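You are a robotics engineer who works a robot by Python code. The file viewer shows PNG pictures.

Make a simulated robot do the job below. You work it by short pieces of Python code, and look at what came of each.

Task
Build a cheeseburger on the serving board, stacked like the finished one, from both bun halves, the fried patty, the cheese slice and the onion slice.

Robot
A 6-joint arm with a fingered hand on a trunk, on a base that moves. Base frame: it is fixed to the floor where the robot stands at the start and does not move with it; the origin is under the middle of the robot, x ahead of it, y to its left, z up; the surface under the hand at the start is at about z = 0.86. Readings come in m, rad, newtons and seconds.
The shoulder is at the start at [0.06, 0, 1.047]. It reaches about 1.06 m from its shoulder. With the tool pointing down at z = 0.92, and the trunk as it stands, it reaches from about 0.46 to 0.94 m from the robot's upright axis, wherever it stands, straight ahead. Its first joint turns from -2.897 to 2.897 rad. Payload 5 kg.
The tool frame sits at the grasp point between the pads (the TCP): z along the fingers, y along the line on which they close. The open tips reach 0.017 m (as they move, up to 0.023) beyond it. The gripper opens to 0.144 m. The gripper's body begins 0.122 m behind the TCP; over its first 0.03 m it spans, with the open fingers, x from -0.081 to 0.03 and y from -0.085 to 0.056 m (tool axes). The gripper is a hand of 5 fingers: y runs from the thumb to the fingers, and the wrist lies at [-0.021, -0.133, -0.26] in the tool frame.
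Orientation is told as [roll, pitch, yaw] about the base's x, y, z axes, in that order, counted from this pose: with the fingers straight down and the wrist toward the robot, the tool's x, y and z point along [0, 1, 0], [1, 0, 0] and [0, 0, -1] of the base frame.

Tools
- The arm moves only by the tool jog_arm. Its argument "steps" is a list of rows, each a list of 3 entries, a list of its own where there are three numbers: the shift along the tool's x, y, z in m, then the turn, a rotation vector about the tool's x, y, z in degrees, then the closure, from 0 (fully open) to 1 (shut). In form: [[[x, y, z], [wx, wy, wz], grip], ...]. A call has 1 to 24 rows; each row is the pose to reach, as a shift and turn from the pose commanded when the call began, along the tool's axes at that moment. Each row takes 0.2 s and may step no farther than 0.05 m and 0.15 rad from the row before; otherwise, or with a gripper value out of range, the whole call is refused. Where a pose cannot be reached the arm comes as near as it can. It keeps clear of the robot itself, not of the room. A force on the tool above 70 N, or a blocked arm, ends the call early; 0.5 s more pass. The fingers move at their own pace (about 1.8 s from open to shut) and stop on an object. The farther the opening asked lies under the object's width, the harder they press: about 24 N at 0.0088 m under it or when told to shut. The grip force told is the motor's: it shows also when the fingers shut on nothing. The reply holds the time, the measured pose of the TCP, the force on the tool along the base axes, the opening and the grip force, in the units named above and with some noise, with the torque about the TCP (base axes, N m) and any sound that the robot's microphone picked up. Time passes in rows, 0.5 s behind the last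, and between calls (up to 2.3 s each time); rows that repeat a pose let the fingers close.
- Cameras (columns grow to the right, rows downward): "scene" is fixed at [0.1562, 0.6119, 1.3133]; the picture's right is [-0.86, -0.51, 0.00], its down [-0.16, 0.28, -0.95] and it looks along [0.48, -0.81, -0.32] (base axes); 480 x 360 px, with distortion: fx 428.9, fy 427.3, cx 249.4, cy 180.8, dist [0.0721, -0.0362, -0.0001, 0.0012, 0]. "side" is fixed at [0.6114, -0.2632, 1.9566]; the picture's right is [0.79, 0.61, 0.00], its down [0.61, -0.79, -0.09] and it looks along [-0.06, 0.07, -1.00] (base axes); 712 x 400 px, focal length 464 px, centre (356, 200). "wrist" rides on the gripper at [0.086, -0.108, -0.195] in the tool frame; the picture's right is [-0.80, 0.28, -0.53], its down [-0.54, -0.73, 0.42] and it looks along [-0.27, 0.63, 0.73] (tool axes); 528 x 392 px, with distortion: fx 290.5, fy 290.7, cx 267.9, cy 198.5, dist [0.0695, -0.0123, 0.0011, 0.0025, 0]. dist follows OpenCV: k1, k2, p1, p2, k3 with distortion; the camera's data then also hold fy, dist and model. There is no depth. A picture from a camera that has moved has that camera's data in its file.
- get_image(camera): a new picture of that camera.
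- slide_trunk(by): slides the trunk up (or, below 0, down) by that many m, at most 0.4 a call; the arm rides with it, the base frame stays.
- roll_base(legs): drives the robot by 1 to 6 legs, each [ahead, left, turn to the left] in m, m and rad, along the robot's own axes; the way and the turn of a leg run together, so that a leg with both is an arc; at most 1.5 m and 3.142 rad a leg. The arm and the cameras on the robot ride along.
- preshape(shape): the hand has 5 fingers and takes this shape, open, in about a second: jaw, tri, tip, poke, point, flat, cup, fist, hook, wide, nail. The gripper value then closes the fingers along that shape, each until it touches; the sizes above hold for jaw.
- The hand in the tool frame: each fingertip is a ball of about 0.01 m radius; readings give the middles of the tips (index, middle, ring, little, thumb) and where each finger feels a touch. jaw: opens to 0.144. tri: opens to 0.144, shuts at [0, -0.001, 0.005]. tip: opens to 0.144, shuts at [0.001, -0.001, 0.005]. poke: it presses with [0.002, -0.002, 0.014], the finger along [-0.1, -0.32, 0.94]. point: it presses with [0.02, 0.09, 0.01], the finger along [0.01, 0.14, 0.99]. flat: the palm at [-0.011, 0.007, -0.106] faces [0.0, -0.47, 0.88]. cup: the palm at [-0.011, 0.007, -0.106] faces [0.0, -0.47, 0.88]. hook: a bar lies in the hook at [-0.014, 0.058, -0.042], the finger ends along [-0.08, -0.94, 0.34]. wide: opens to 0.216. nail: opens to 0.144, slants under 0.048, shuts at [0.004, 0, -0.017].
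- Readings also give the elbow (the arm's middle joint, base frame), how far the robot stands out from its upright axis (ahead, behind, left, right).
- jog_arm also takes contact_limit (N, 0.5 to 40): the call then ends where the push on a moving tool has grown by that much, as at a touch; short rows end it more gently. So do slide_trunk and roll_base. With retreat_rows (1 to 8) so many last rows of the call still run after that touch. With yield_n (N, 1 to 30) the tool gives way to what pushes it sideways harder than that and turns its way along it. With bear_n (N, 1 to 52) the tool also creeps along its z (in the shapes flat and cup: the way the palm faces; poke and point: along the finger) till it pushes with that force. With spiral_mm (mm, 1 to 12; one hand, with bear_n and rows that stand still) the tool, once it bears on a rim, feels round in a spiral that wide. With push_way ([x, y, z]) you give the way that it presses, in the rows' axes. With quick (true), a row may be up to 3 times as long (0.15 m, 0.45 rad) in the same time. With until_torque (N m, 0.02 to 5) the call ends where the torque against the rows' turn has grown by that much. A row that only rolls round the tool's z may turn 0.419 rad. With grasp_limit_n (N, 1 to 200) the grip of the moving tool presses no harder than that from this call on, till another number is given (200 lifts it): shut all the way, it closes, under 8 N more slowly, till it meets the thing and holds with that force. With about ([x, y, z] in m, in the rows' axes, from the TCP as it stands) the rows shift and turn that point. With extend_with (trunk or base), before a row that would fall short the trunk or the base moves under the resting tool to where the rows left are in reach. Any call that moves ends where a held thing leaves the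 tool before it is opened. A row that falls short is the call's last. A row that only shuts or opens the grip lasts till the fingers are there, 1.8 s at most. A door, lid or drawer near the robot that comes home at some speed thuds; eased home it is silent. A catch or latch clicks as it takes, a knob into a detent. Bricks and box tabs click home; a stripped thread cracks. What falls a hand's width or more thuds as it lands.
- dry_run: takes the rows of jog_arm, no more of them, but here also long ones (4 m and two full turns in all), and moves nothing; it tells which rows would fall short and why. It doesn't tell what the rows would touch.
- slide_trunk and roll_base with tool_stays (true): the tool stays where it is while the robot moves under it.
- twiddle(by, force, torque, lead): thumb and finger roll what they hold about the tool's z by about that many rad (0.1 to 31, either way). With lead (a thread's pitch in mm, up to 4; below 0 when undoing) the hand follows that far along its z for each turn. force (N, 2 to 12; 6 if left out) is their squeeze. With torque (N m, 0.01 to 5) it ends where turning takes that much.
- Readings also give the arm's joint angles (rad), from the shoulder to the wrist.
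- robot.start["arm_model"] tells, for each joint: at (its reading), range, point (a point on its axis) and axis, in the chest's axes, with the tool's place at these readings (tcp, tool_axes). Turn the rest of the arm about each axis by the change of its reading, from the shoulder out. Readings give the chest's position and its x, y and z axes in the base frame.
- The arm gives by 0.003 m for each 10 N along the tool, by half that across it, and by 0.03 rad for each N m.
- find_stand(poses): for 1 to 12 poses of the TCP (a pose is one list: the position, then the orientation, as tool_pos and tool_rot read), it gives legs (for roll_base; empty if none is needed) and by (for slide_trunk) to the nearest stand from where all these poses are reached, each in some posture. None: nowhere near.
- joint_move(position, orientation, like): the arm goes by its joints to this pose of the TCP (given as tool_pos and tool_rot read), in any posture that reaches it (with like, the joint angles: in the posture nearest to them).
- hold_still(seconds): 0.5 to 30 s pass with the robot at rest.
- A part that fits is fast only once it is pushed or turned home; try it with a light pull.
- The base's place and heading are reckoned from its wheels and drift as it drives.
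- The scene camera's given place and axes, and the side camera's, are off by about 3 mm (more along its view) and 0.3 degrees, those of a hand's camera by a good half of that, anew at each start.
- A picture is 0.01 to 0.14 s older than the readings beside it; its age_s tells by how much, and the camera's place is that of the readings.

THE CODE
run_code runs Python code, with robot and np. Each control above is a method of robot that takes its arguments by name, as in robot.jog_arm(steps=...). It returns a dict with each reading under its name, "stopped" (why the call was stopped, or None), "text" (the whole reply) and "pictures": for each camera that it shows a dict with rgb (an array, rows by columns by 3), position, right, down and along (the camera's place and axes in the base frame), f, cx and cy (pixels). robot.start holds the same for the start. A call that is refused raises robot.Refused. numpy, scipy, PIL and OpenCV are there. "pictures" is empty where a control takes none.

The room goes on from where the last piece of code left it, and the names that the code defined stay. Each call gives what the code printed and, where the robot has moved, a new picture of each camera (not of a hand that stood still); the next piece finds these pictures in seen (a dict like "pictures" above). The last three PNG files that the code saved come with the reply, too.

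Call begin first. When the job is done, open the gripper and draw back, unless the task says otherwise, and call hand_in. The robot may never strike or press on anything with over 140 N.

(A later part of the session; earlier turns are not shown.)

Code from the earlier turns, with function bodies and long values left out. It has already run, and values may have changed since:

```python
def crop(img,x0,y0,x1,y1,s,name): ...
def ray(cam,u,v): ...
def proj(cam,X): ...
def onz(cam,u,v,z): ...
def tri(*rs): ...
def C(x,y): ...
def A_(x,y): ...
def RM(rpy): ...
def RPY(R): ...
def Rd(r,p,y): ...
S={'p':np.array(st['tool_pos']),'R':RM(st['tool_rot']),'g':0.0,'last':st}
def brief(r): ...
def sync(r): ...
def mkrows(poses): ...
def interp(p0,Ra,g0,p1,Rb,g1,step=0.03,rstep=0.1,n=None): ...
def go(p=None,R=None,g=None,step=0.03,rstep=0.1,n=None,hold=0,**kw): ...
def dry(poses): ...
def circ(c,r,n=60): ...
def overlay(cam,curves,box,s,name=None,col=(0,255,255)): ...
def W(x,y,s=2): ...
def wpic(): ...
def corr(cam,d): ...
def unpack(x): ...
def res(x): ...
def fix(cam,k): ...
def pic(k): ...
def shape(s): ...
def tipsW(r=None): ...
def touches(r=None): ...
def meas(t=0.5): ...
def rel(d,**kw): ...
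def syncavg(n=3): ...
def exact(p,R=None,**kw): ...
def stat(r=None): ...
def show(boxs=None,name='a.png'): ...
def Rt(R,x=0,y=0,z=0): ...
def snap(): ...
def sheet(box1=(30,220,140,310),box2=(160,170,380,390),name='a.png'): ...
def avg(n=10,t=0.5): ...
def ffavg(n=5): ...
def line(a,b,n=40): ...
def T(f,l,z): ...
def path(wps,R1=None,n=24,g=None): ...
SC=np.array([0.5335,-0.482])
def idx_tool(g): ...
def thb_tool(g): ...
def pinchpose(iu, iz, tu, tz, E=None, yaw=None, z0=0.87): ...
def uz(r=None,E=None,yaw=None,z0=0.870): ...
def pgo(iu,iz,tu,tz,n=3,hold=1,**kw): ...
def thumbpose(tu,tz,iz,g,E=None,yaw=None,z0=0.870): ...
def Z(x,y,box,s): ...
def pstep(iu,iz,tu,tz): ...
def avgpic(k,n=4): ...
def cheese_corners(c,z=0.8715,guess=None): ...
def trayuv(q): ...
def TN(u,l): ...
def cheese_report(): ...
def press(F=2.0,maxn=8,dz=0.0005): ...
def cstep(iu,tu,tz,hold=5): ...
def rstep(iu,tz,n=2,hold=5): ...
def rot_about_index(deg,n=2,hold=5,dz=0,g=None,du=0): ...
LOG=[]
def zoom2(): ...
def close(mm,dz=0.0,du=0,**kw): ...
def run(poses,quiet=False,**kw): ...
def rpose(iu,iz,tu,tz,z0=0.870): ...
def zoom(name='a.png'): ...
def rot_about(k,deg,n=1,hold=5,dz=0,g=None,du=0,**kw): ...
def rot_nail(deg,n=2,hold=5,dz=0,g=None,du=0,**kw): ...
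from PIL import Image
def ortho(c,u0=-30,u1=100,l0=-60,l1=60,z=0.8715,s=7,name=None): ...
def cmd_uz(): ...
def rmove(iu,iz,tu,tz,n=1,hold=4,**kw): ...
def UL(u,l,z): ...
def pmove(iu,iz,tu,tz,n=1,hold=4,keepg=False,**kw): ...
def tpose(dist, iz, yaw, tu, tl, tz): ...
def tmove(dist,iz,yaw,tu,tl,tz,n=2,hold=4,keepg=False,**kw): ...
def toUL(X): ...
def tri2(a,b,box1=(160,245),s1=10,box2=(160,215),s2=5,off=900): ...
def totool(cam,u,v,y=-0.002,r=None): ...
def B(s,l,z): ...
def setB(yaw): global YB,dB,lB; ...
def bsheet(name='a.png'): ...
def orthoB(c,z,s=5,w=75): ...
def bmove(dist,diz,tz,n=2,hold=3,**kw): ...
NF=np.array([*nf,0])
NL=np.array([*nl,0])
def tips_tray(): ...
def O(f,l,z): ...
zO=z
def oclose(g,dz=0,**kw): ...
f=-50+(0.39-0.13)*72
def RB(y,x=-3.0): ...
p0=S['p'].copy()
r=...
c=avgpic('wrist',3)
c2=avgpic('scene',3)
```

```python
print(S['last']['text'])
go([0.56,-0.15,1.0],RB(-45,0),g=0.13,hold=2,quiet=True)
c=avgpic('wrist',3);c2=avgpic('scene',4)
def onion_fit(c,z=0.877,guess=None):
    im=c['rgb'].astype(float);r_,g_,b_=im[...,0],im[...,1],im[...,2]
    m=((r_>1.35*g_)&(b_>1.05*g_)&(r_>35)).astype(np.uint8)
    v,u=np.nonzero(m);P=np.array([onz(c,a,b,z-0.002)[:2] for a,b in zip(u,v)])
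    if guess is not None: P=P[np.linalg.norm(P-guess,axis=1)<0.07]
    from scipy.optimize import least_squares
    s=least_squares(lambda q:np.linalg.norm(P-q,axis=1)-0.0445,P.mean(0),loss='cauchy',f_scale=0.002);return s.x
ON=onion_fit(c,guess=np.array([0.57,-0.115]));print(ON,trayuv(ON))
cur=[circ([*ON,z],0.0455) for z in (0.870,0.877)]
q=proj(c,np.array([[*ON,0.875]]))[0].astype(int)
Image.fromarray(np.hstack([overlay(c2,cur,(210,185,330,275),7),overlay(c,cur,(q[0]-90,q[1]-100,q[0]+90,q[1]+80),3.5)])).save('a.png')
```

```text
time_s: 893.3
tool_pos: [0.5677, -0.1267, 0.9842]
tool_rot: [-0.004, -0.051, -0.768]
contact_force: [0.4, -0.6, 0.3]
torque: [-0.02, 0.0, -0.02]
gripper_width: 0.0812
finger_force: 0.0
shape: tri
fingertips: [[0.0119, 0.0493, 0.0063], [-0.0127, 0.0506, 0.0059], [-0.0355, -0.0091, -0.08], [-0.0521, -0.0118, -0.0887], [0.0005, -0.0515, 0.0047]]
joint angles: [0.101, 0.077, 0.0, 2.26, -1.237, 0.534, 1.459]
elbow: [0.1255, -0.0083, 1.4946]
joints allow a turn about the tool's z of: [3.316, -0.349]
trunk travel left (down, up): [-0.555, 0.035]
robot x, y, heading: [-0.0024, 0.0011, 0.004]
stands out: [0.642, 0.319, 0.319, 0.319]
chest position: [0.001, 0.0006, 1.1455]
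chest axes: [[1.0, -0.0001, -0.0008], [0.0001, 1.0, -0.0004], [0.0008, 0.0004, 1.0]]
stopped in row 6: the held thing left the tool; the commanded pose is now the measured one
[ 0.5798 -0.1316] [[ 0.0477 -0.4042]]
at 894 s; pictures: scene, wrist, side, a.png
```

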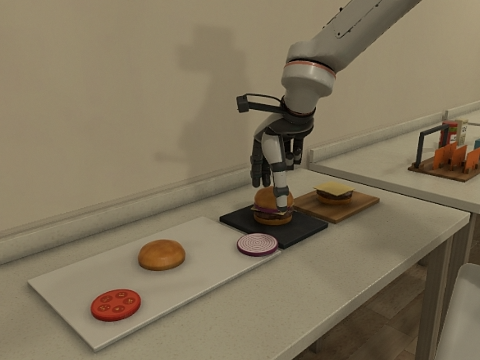

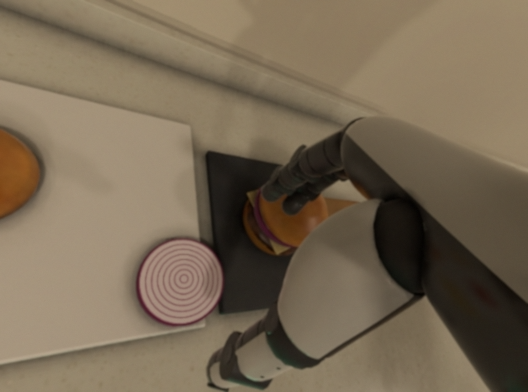

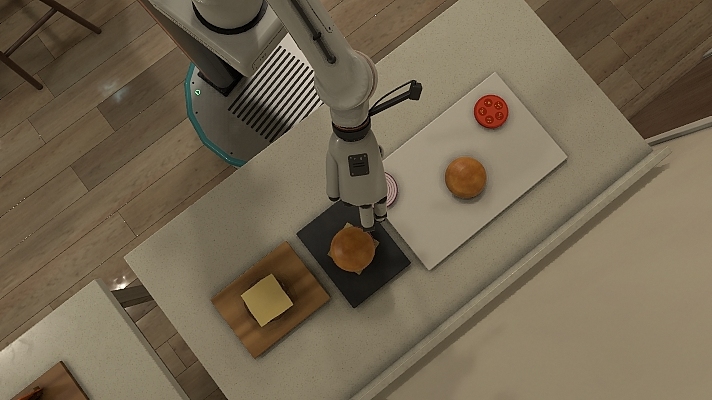

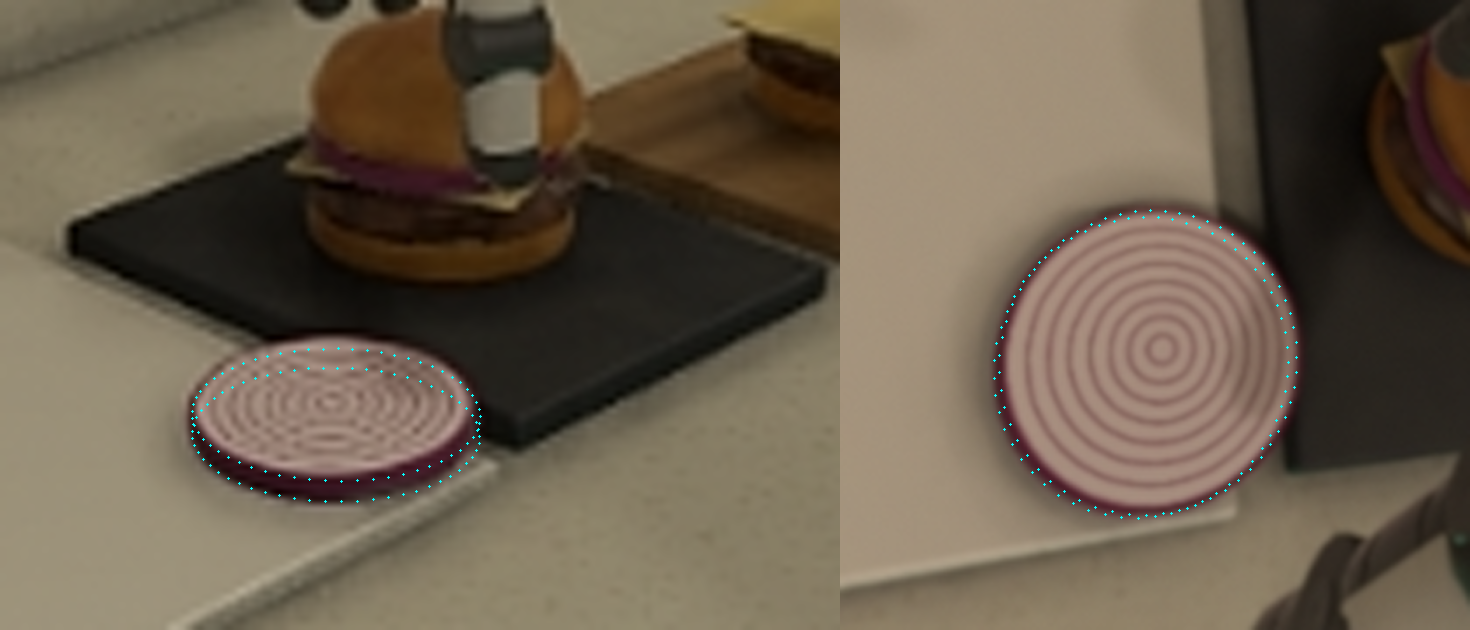

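```python
ON=np.array([0.580,-0.1312]);YO=-33
dO=np.array([np.cos(np.radians(YO)),np.sin(np.radians(YO)),0]);lO=np.array([-dO[1],dO[0],0])
RO=Rt(Rd(0,0,YO),x=-2.3)
dry([(O(-10,0,0.97),RO),(O(-10,0,0.885),RO),(O(-50,0,0.882),RO),(O(-100,0,0.882),RO),(O(-95,0,0.95),RO)])
go(O(-10,1,0.985),RO,hold=1,quiet=True)
go(O(-10,1,0.94),RO,n=5,hold=2,contact_limit=5)
c=avgpic('wrist',2);c2=avgpic('scene',3);c3=avgpic('side',3)
Image.fromarray(np.hstack([overlay(c2,[],(210,160,330,280),6),overlay(c3,[],(310,150,430,270),6)])).save('a.png')
```

```text
every row is in reach
fingertips at the last pose, as now bent (base frame): [[0.568, -0.107, 0.947], [0.555, -0.129, 0.947], [0.47, -0.101, 1.029], [0.459, -0.114, 1.037], [0.438, -0.039, 0.942]]
t 897.8 pos [0.5732, -0.1235, 0.9407] rpy [  0.3  -2.3 -33. ] F [-0.4, -0.6, -0.1] w 0.1282 ff 0.0 stop None
at 898 s; pictures: scene, wrist, side, a.png
```

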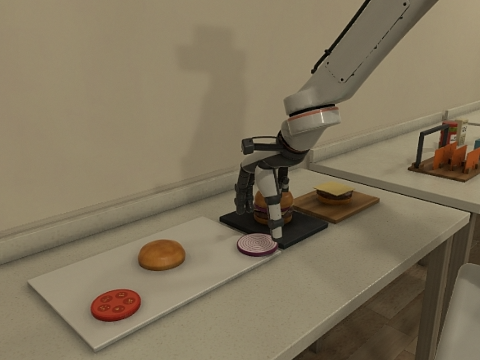

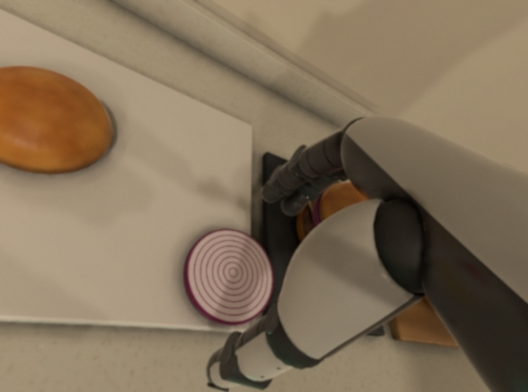

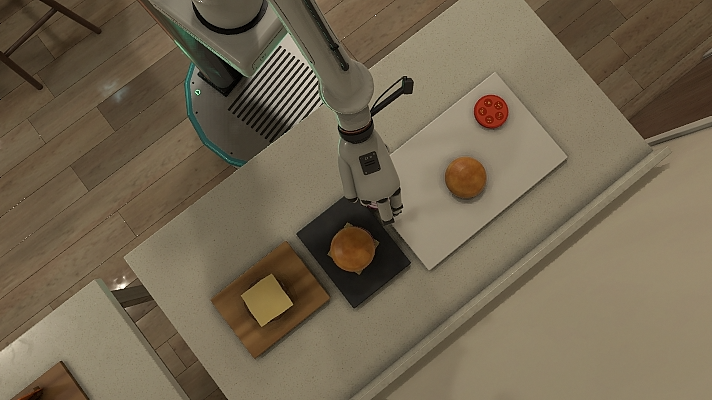

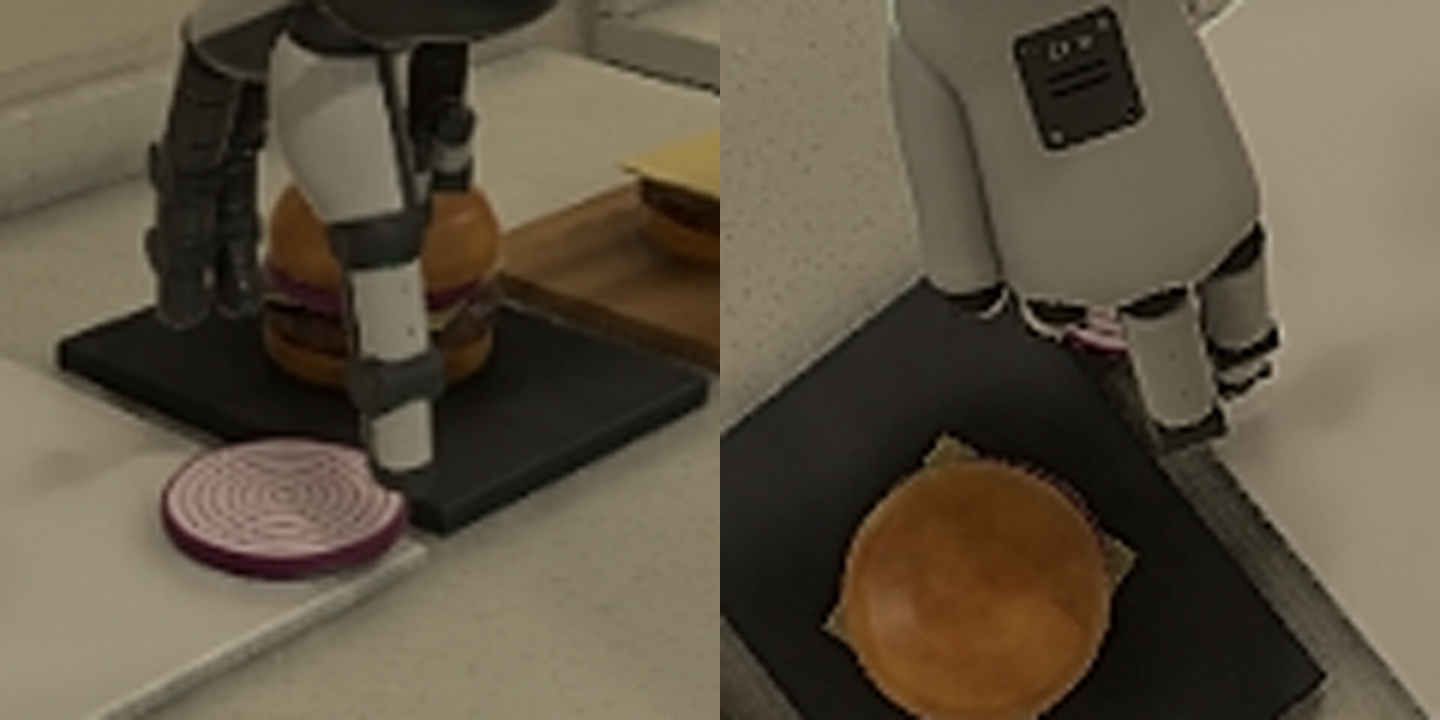

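```python
go(O(-10,1,0.895),n=6,hold=1,quiet=True)
for z in (0.889,0.887,0.8852):
    r=go(O(-10,1,z),n=2,hold=4,quiet=True);print(z,tips_tray(),touches())
    if r['mean force'][2]>0.8: break
zO=z
LOG.clear();snap()
for f,z in ((-30,zO),(-50,0.8848),(-68,0.8845)):
    r=go(O(f,1,z),n=6,hold=3,quiet=True);print(f,tips_tray(),touches());snap()
    if r['stopped'] or np.linalg.norm(r['mean force'])>6: break
sheet(box1=(220,205,310,285),box2=(170,170,370,392))
```

```text
0.889 [[110.4, -410.3, 15.2], [103.1, -435.2, 16.1], [-30.5, -373.7, 11.4]] ['mean force: [-0.05, -0.01, 0.12]']
0.887 [[109.8, -410.5, 12.7], [102.5, -435.4, 13.6], [-31.0, -373.9, 8.9]] ['mean force: [-0.02, -0.03, -0.24]']
0.8852 [[110.4, -409.8, 11.7], [103.1, -434.7, 12.6], [-30.4, -373.1, 7.9]] ['mean force: [0.24, 0.29, -0.42]']
-30 [[90.6, -404.8, 10.9], [83.3, -429.7, 11.8], [-50.2, -368.2, 7.1]] ['mean force: [0.15, 0.09, 0.39]']
-50 [[71.5, -397.8, 12.4], [64.2, -422.7, 13.3], [-69.3, -361.2, 8.6]] ['mean force: [-0.28, -0.55, -0.01]']
-68 [[56.0, -391.5, 11.0], [48.7, -416.4, 11.9], [-84.8, -354.9, 7.2]] ['mean force: [0.13, 0.22, 0.45]']
at 909 s; pictures: scene, wrist, side, a.png
```

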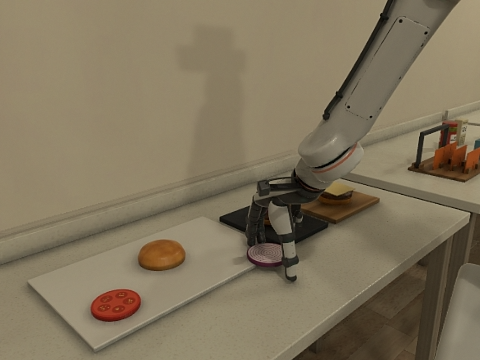

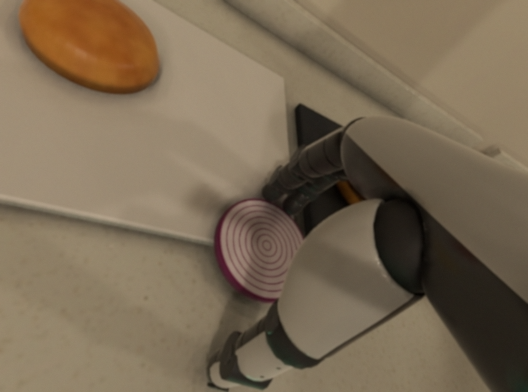

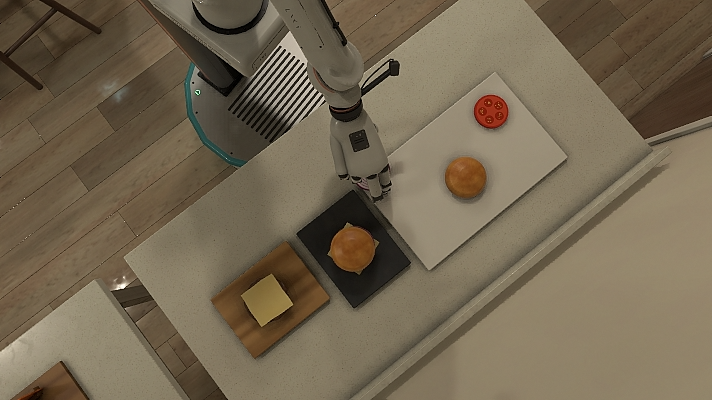

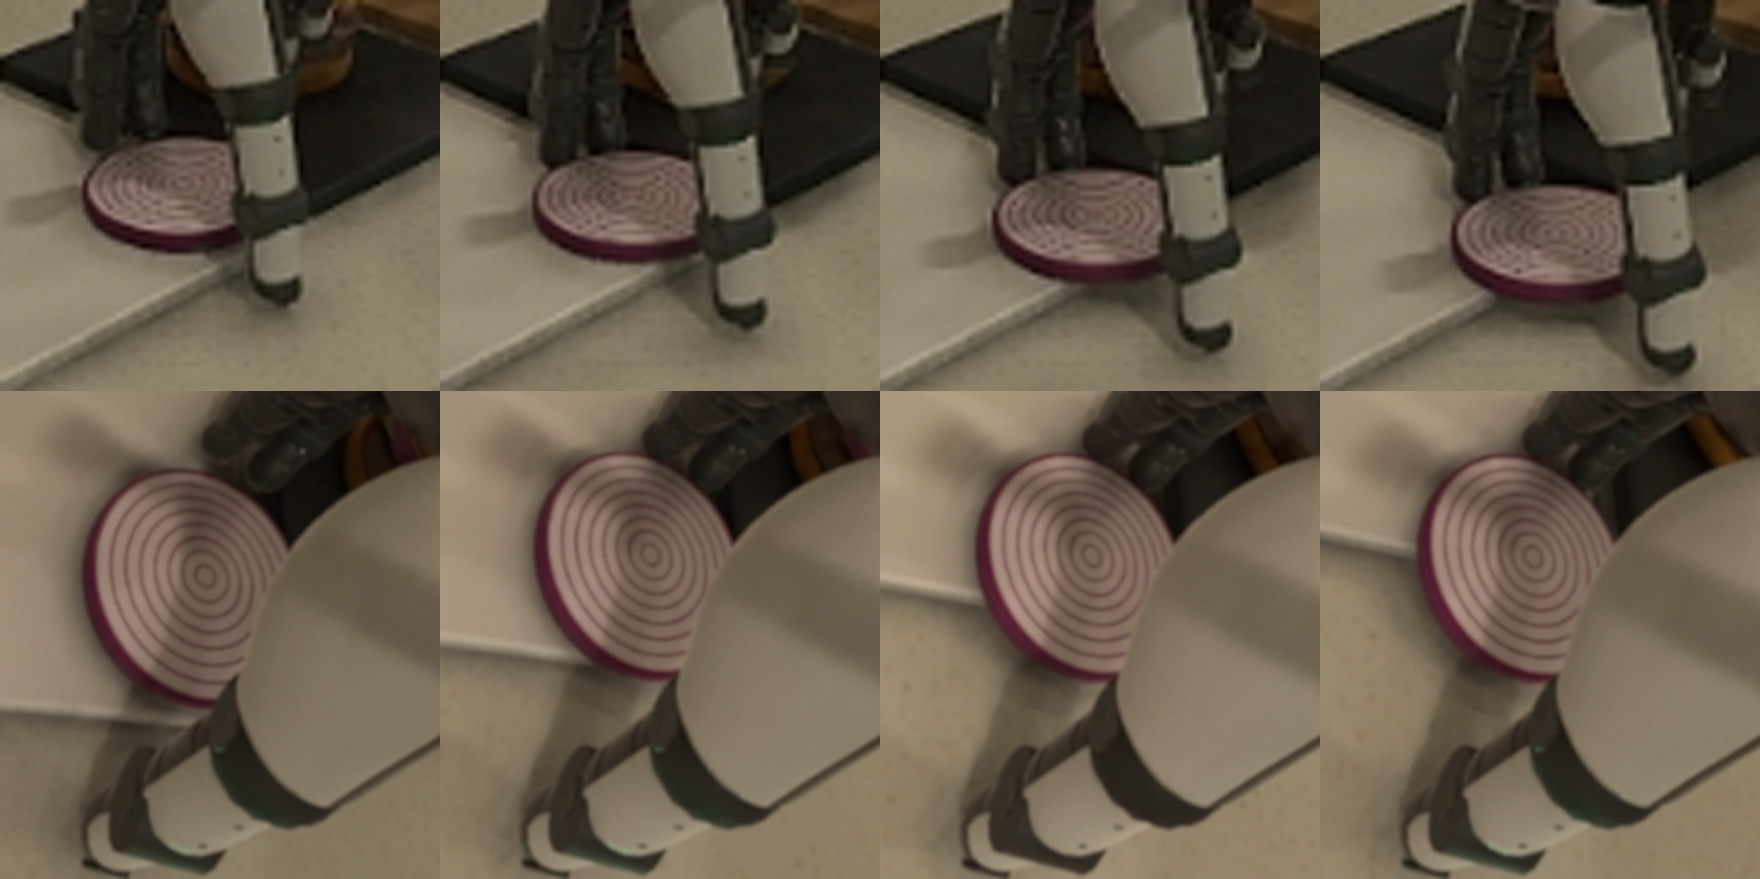

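```python
LOG.clear()
for f in (-77,-86,-95):
    r=go(O(f,1,0.8845),n=4,hold=3,quiet=True);print(f,tips_tray(),touches());snap()
go(O(-90,1,0.887),n=2,quiet=True);go(O(-80,1,0.95),n=6,quiet=True)
sheet(box1=(225,210,315,290),box2=(170,170,370,392))
print(S['last']['joint angles'])
go([0.515,-0.09,0.96],Rd(0,0,-70),quiet=True);go([0.515,-0.09,0.95],Rd(0,0,-103.6),hold=2)
c=avgpic('wrist',3);c2=avgpic('scene',4)
ON=onion_fit(c,z=0.874,guess=np.array([0.515,-0.09]));print(ON,trayuv(ON),S['last']['joint angles'])
```

```text
-77 [[47.0, -388.6, 11.6], [39.7, -413.5, 12.5], [-93.9, -352.0, 7.8]] ['mean force: [-0.15, -0.25, 0.53]']
-86 [[38.1, -386.2, 11.2], [30.8, -411.1, 12.1], [-102.8, -349.6, 7.4]] ['mean force: [0.07, 0.05, -0.03]']
-95 [[29.8, -382.0, 12.7], [22.5, -406.9, 13.6], [-111.1, -345.4, 8.9]] ['mean force: [-0.11, -0.07, 0.21]']
[0.084, -0.014, 0.0, 2.477, -1.489, 0.354, 1.7]
t 920.0 pos [0.5162, -0.089, 0.9501] rpy [   0.     0.2 -103.5] F [-0.6, -0.6, -0.4] w 0.1278 ff 0.1 stop None
[ 0.5147 -0.0902] [[-0.0254 -0.3793]] [-0.096, 0.314, 0.0, 2.032, -1.052, 1.34, 1.925]
at 920 s; pictures: scene, wrist, side, a.png
```

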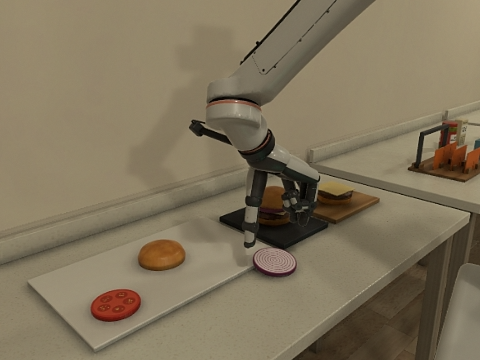

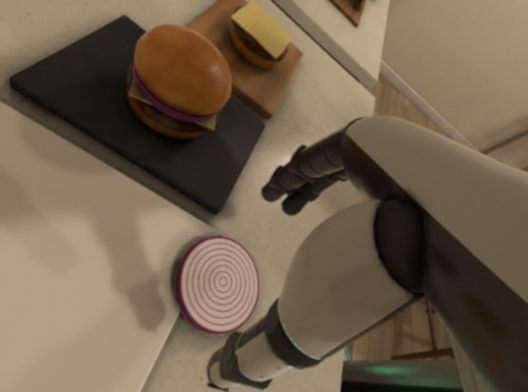

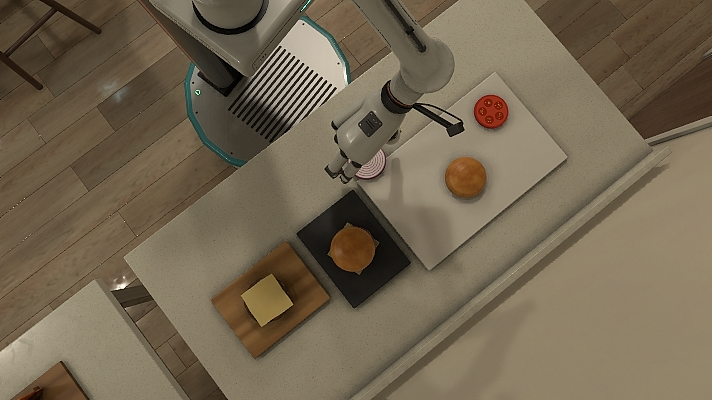

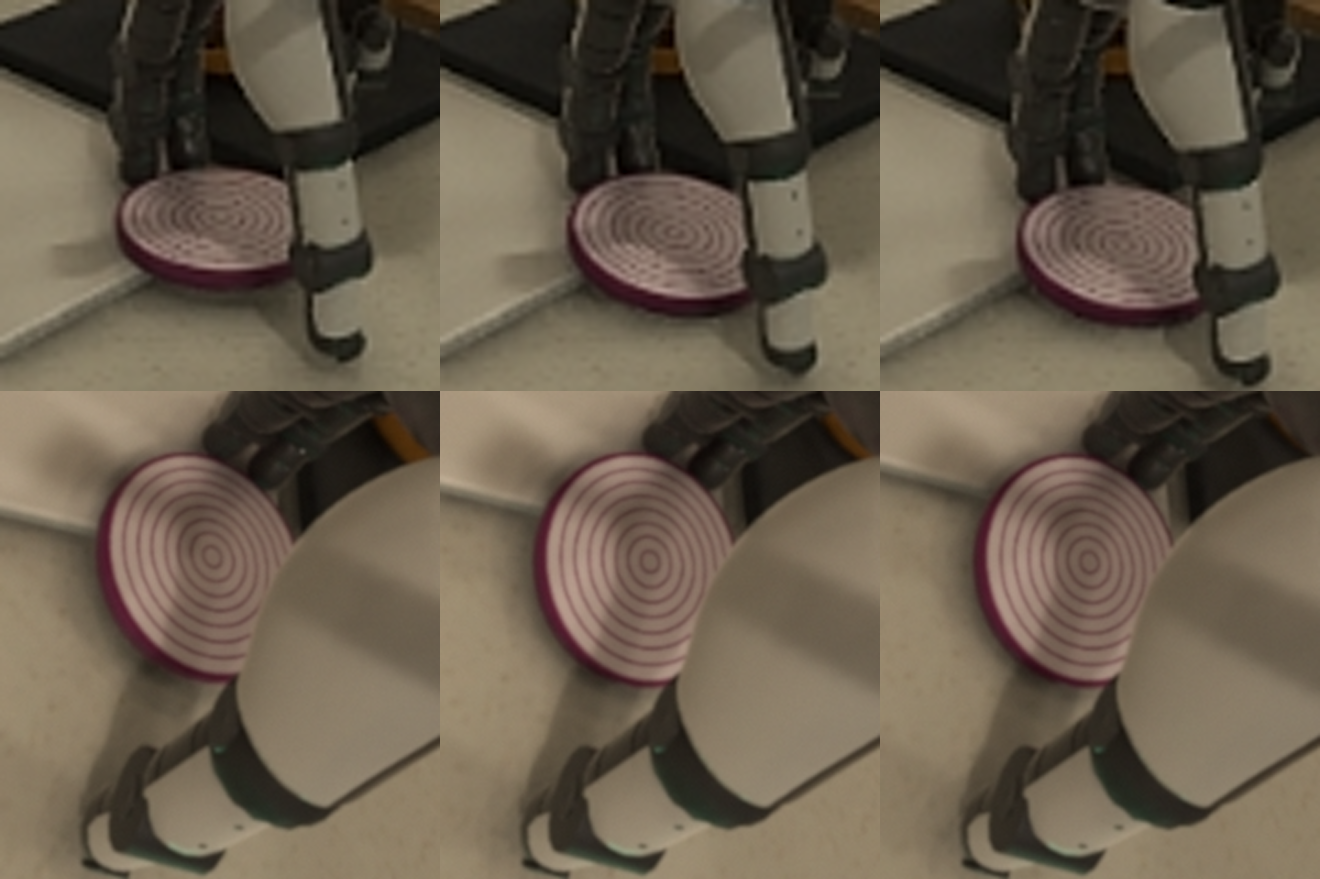

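```python
def tcirc(C,zc,r,tilt,n=60):
    a=np.linspace(0,2*np.pi,n);t=np.radians(tilt);ex=NF*np.cos(t)+np.array([0,0,np.sin(t)]);nz=np.array([0,0,np.cos(t)])-NF*np.sin(t)
    return [np.array([*C,zc])+h*nz+r*(np.outer(np.cos(a),ex)+np.outer(np.sin(a),NL)) for h in (-0.0035,0.0035)]
ON=onion_fit(c,z=0.8735,guess=ON);print(ON,trayuv(ON))
YO=-103.6;dO=np.array([np.cos(np.radians(YO)),np.sin(np.radians(YO)),0]);lO=np.array([-dO[1],dO[0],0])
RO=Rt(Rd(0,0,YO),x=0.7)
go(O(0,0,0.91),RO,g=0.25,n=5,hold=1,quiet=True);exact(O(0,0,0.897))
c=avgpic('wrist',3);c2=avgpic('scene',4)
cur=tcirc(ON,0.870,0.0455,8.2)
Image.fromarray(np.hstack([overlay(c2,cur,(235,215,325,295),9),overlay(c,cur,(170,180,350,360),4)])).save('a.png')
print(tips_tray())
```

```text
[ 0.5146 -0.0904] [[-0.0255 -0.3795]]
t 924.9 pos [0.5149, -0.0905, 0.8971] rpy [   0.2    1.1 -103.5] F [-0.8, -0.7, 0.2] w 0.1119 ff 0.0 stop None
[[-12.4, -443.7, 19.9], [-37.1, -444.1, 20.5], [-25.3, -313.3, 24.0]]
at 925 s; pictures: scene, wrist, side, a.png
```

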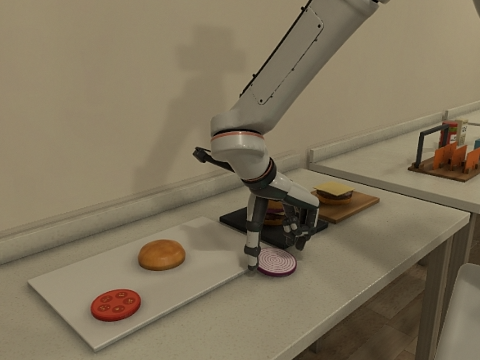

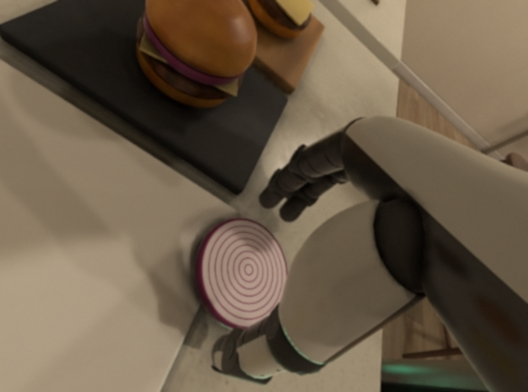

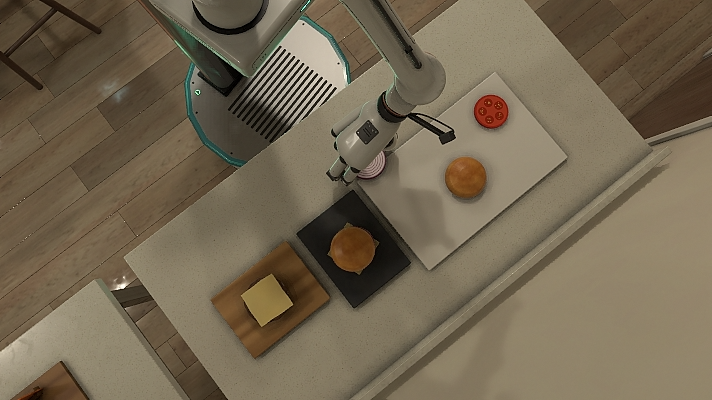

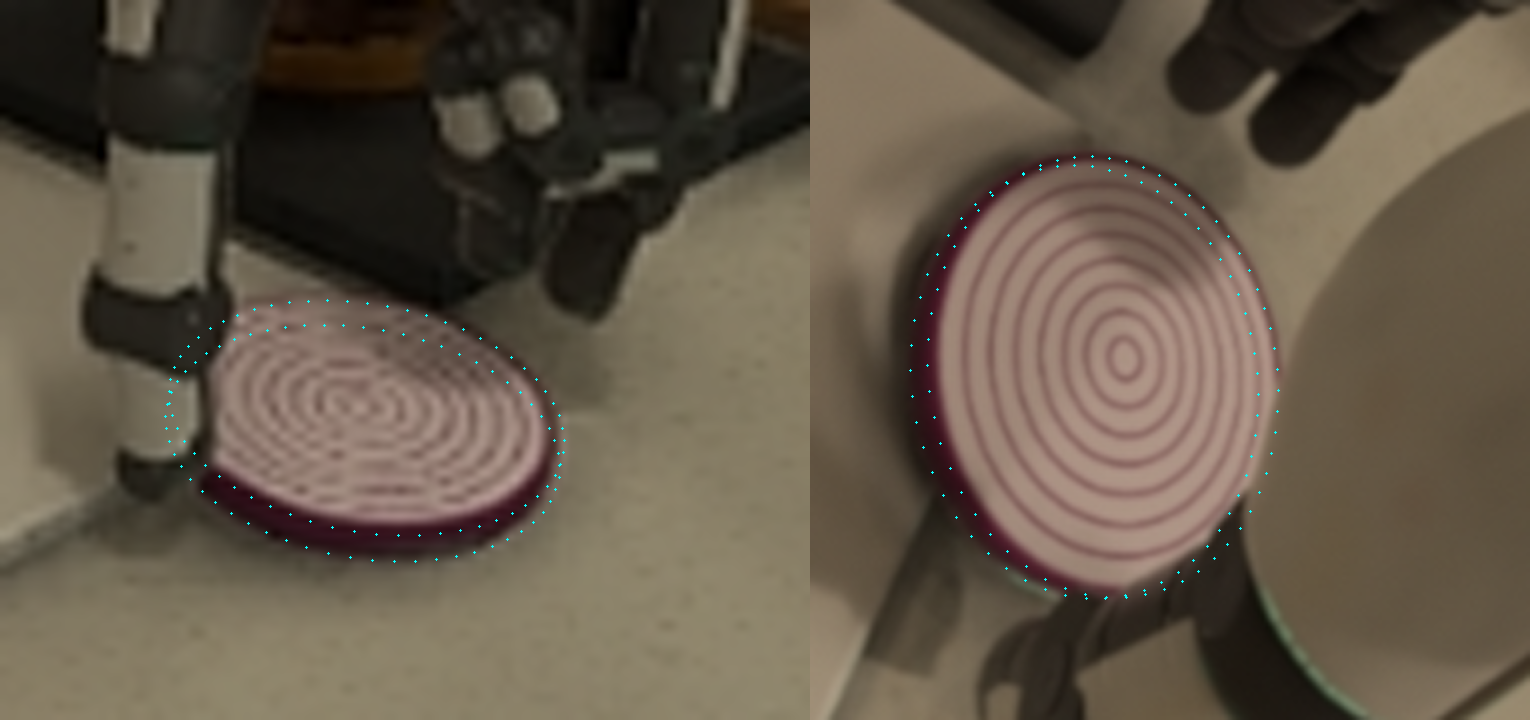

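```python
RO=Rt(Rd(0,0,YO),x=-0.2)
go(O(1,0,0.884),RO,g=0.30,n=4,hold=2,quiet=True)
for z in (0.880,0.8785,0.8775,0.8765,0.8755,0.8745):
    r=go(O(1,0,z),n=1,hold=4,quiet=True);print(z,tips_tray(),touches())
    if r['mean force'][2]>1.5: break
zO=z
r=go(g=0.36,n=1,hold=4,quiet=True,grasp_limit_n=4);print(tips_tray());stat()
r=go(g=0.45,n=1,hold=6,quiet=True);print(tips_tray());stat()
c=avgpic('wrist',3);c2=avgpic('scene',4)
Image.fromarray(np.hstack([overlay(c2,[],(235,215,325,295),9),overlay(c,[],(170,180,350,360),4)])).save('a.png')
```

```text
0.88 [[-12.3, -440.2, 4.4], [-36.6, -440.9, 4.1], [-24.5, -318.8, 5.6]] ['mean force: [0.04, 0.26, 0.13]']
0.8785 [[-11.6, -439.8, 2.4], [-35.9, -440.5, 2.1], [-23.7, -318.4, 3.6]] ['mean force: [-0.33, 0.24, -0.21]']
0.8775 [[-11.2, -439.5, 2.2], [-35.5, -440.2, 1.9], [-23.3, -318.1, 3.4]] ['mean force: [-0.1, -0.05, 0.7]']
0.8765 [[-12.3, -439.4, 1.4], [-35.3, -439.0, 1.8], [-23.2, -321.4, 2.8]] ['mean force: [-0.04, -0.43, 2.29]', 'touch: [-, [-0.0183, 0.0592, 0.0169], -, -, -]']
!! stopped/err stopped in row 5: the held thing left the tool; the commanded pose is now the measured one 0.0026 0.006
[[-12.0, -436.0, 2.3], [-35.8, -436.1, 2.7], [-23.2, -322.9, 3.8]]
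w 0.0935 ff 0.1 ['mean force: [-0.22, -0.3, 2.74]', 'touch: [-, [-0.018, 0.0561, 0.0182], -, -, -]'] [[11.6, 56.3, 6.2], [-12.2, 56.4, 5.6], [0.6, -56.8, 4.4]]
[[-11.7, -433.2, 2.5], [-35.9, -432.4, 2.4], [-24.1, -324.9, 2.5]]
w 0.087 ff 3.8 ['mean force: [-0.23, -0.29, 0.84]', 'touch: [[0.0121, 0.044, 0.0067], [-0.014, 0.0471, 0.0116], -, -, [0.0008, -0.0458, 0.007]]'] [[11.9, 53.2, 5.9], [-12.3, 52.4, 5.9], [-0.4, -55.1, 5.5]]
at 936 s; pictures: scene, wrist, side, a.png
```

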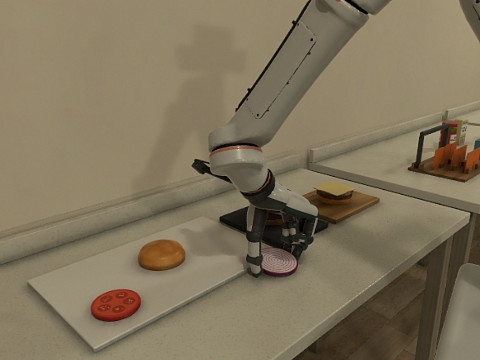

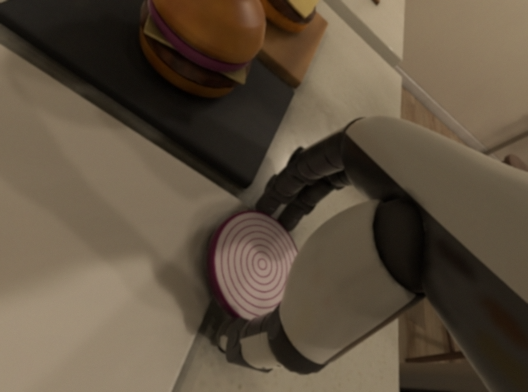

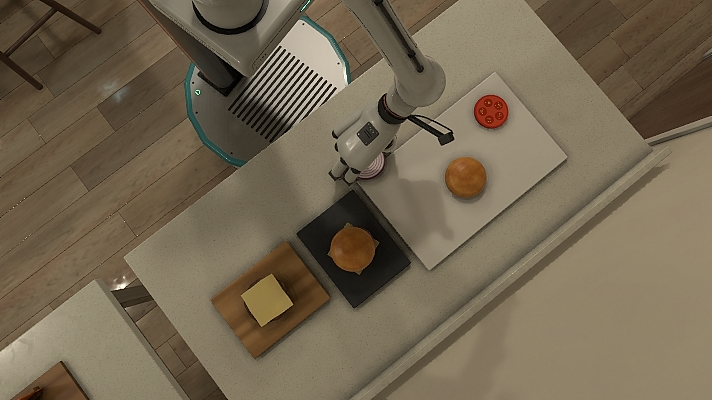

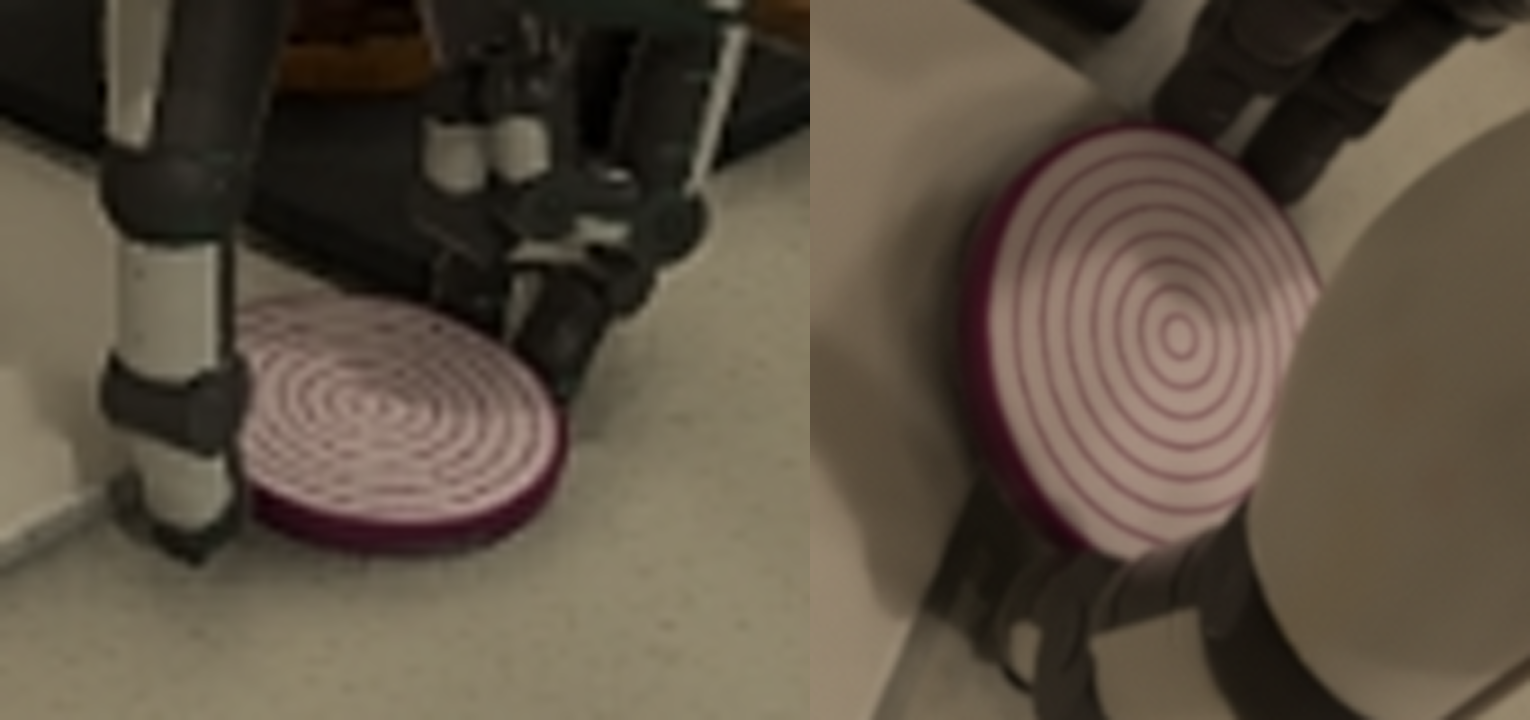

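```python
def tch(r=None):
    r=r or S['last'];print('w',r['gripper_width'],'ff',r['finger_force'],[l for l in r['text'].split('\n') if 'touch' in l or 'mean' in l],r['stopped'])
LOG.clear()
r=go(S['p']+[0,0,0.006],n=4,hold=3,quiet=True);tch();snap()
if not r['stopped']:
    r=go(S['p']+[0,0,0.010],n=4,hold=3,quiet=True);tch();snap()
    p0=S['p'].copy()
    for k in range(2):
        r=run(path([p0+NL*0.04],n=7)+[(p0+NL*0.04,S['R'],S['g'])],quiet=True);tch()
        if r['stopped']: break
        r=run(path([p0],n=7),quiet=True);tch()
        if r['stopped']: break
    r=meas(1.0);tch();snap();stat()
sheet(box1=(235,205,325,295),box2=(170,180,350,360))
```

```text
w 0.0867 ff 4.0 ['mean force: [-0.12, 0.23, -0.27]', 'touch: [[0.0123, 0.0439, 0.0069], [-0.0109, 0.0441, 0.0067], -, -, [0.0013, -0.0463, 0.0062]]'] None
w 0.0867 ff 3.9 ['mean force: [0.06, -0.19, -0.32]', 'touch: [[0.0121, 0.0438, 0.0067], [-0.0107, 0.0442, 0.006], -, -, [0.0009, -0.0461, 0.0056]]'] None
w 0.0872 ff 4.5 ['touch: [[0.0114, 0.0442, 0.0065], [-0.012, 0.0437, 0.0062], -, -, [0.0002, -0.0463, 0.0059]]'] None
w 0.0872 ff 3.8 ['touch: [[0.0115, 0.0433, 0.0065], [-0.0102, 0.0439, 0.0065], -, -, [0.0004, -0.0459, 0.0064]]'] None
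w 0.0872 ff 3.8 ['touch: [[0.012, 0.0446, 0.0073], [-0.0108, 0.0445, 0.0076], -, -, [-0.0002, -0.0458, 0.0064]]'] None
w 0.0872 ff 3.9 ['touch: [[0.0107, 0.0436, 0.0075], [-0.011, 0.0449, 0.0067], -, -, [0.0005, -0.046, 0.0055]]'] None
w 0.0872 ff 4.3 ['mean force: [-0.01, 0.11, -0.69]', 'touch: [[0.0107, 0.0443, 0.0071], [-0.0116, 0.0438, 0.0074], -, -, [-0.0002, -0.0464, 0.0054]]'] None
w 0.0872 ff 4.3 ['mean force: [-0.01, 0.11, -0.69]', 'touch: [[0.0107, 0.0443, 0.0071], [-0.0116, 0.0438, 0.0074], -, -, [-0.0002, -0.0464, 0.0054]]'] [[11.9, 53.2, 5.9], [-12.3, 52.5, 6.0], [0.3, -55.2, 5.1]]
at 947 s; pictures: scene, wrist, side, a.png
```

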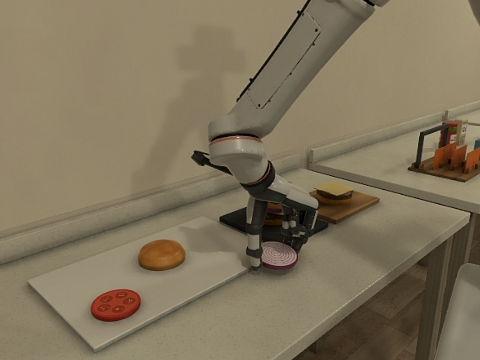

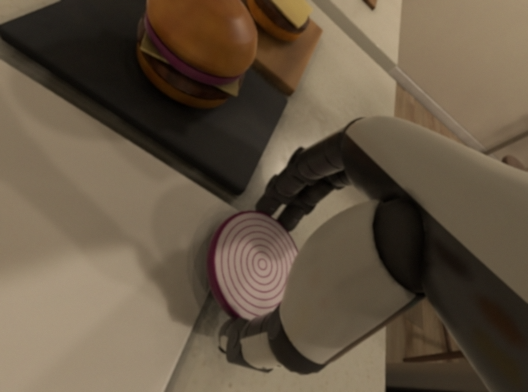

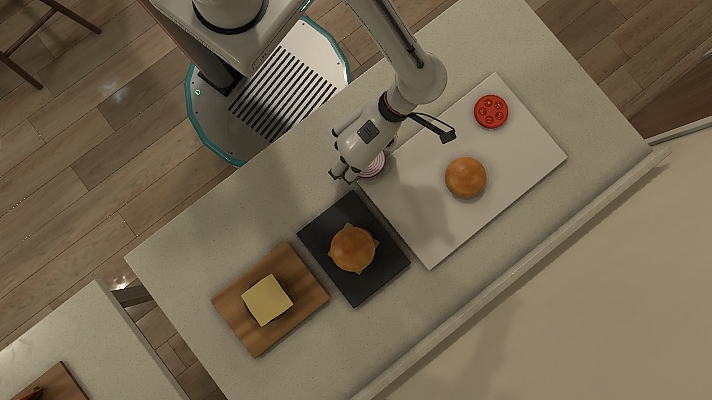

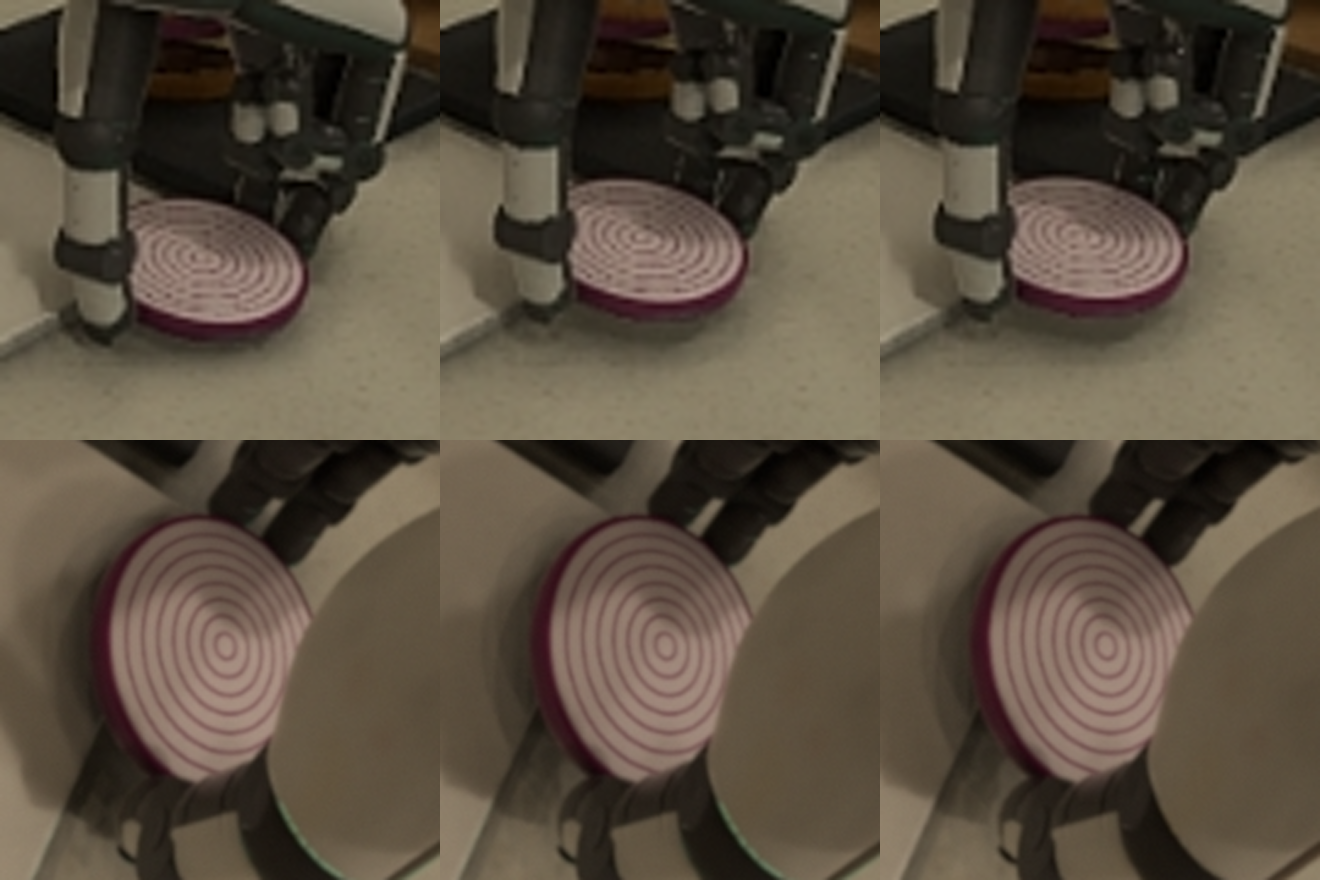

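```python
setB(-106)
p0=S['p'].copy();SC3=np.array([SC[0],SC[1],0])
pA=SC3-NF*0.11+NL*0.09+[0,0,0.905]
r=run(path([p0-NL*0.03+[0,0,0.008],pA],Rd(0,0,-106),n=22),quiet=True);tch()
if not r['stopped']:
    r=run(path([SC3-NF*0.10+NL*0.06+[0,0,0.943],SC3+[0,0,0.943]],n=15)+[],quiet=True);tch()
    r=meas();tch();brief(r)
c=avgpic('wrist',3);c2=avgpic('scene',3);c3=avgpic('side',3)
Image.fromarray(np.hstack([overlay(c2,[],(295,150,375,225),9)[:672],overlay(c,[],(170,190,338,358),4)])).save('a.png')
```

```text
w 0.0868 ff 4.5 ['touch: [[0.012, 0.0441, 0.0067], [-0.0111, 0.044, 0.0071], -, -, [0.0007, -0.0458, 0.0064]]'] None
w 0.0869 ff 3.7 ['touch: [[0.0109, 0.0439, 0.0066], [-0.0118, 0.044, 0.0065], -, -, [0.0009, -0.0468, 0.0054]]'] None
w 0.0869 ff 3.7 ['mean force: [-0.18, 0.21, -0.71]', 'touch: [[0.0113, 0.0438, 0.0073], [-0.0113, 0.0437, 0.0066], -, -, [0.0013, -0.0455, 0.0062]]'] None
t 955.8 pos [0.533, -0.4825, 0.9408] rpy [   0.1   -0.2 -105.8] F [0.4, -0.1, -0.9] w 0.0869 ff 3.7 stop None
at 956 s; pictures: scene, wrist, side, a.png
```

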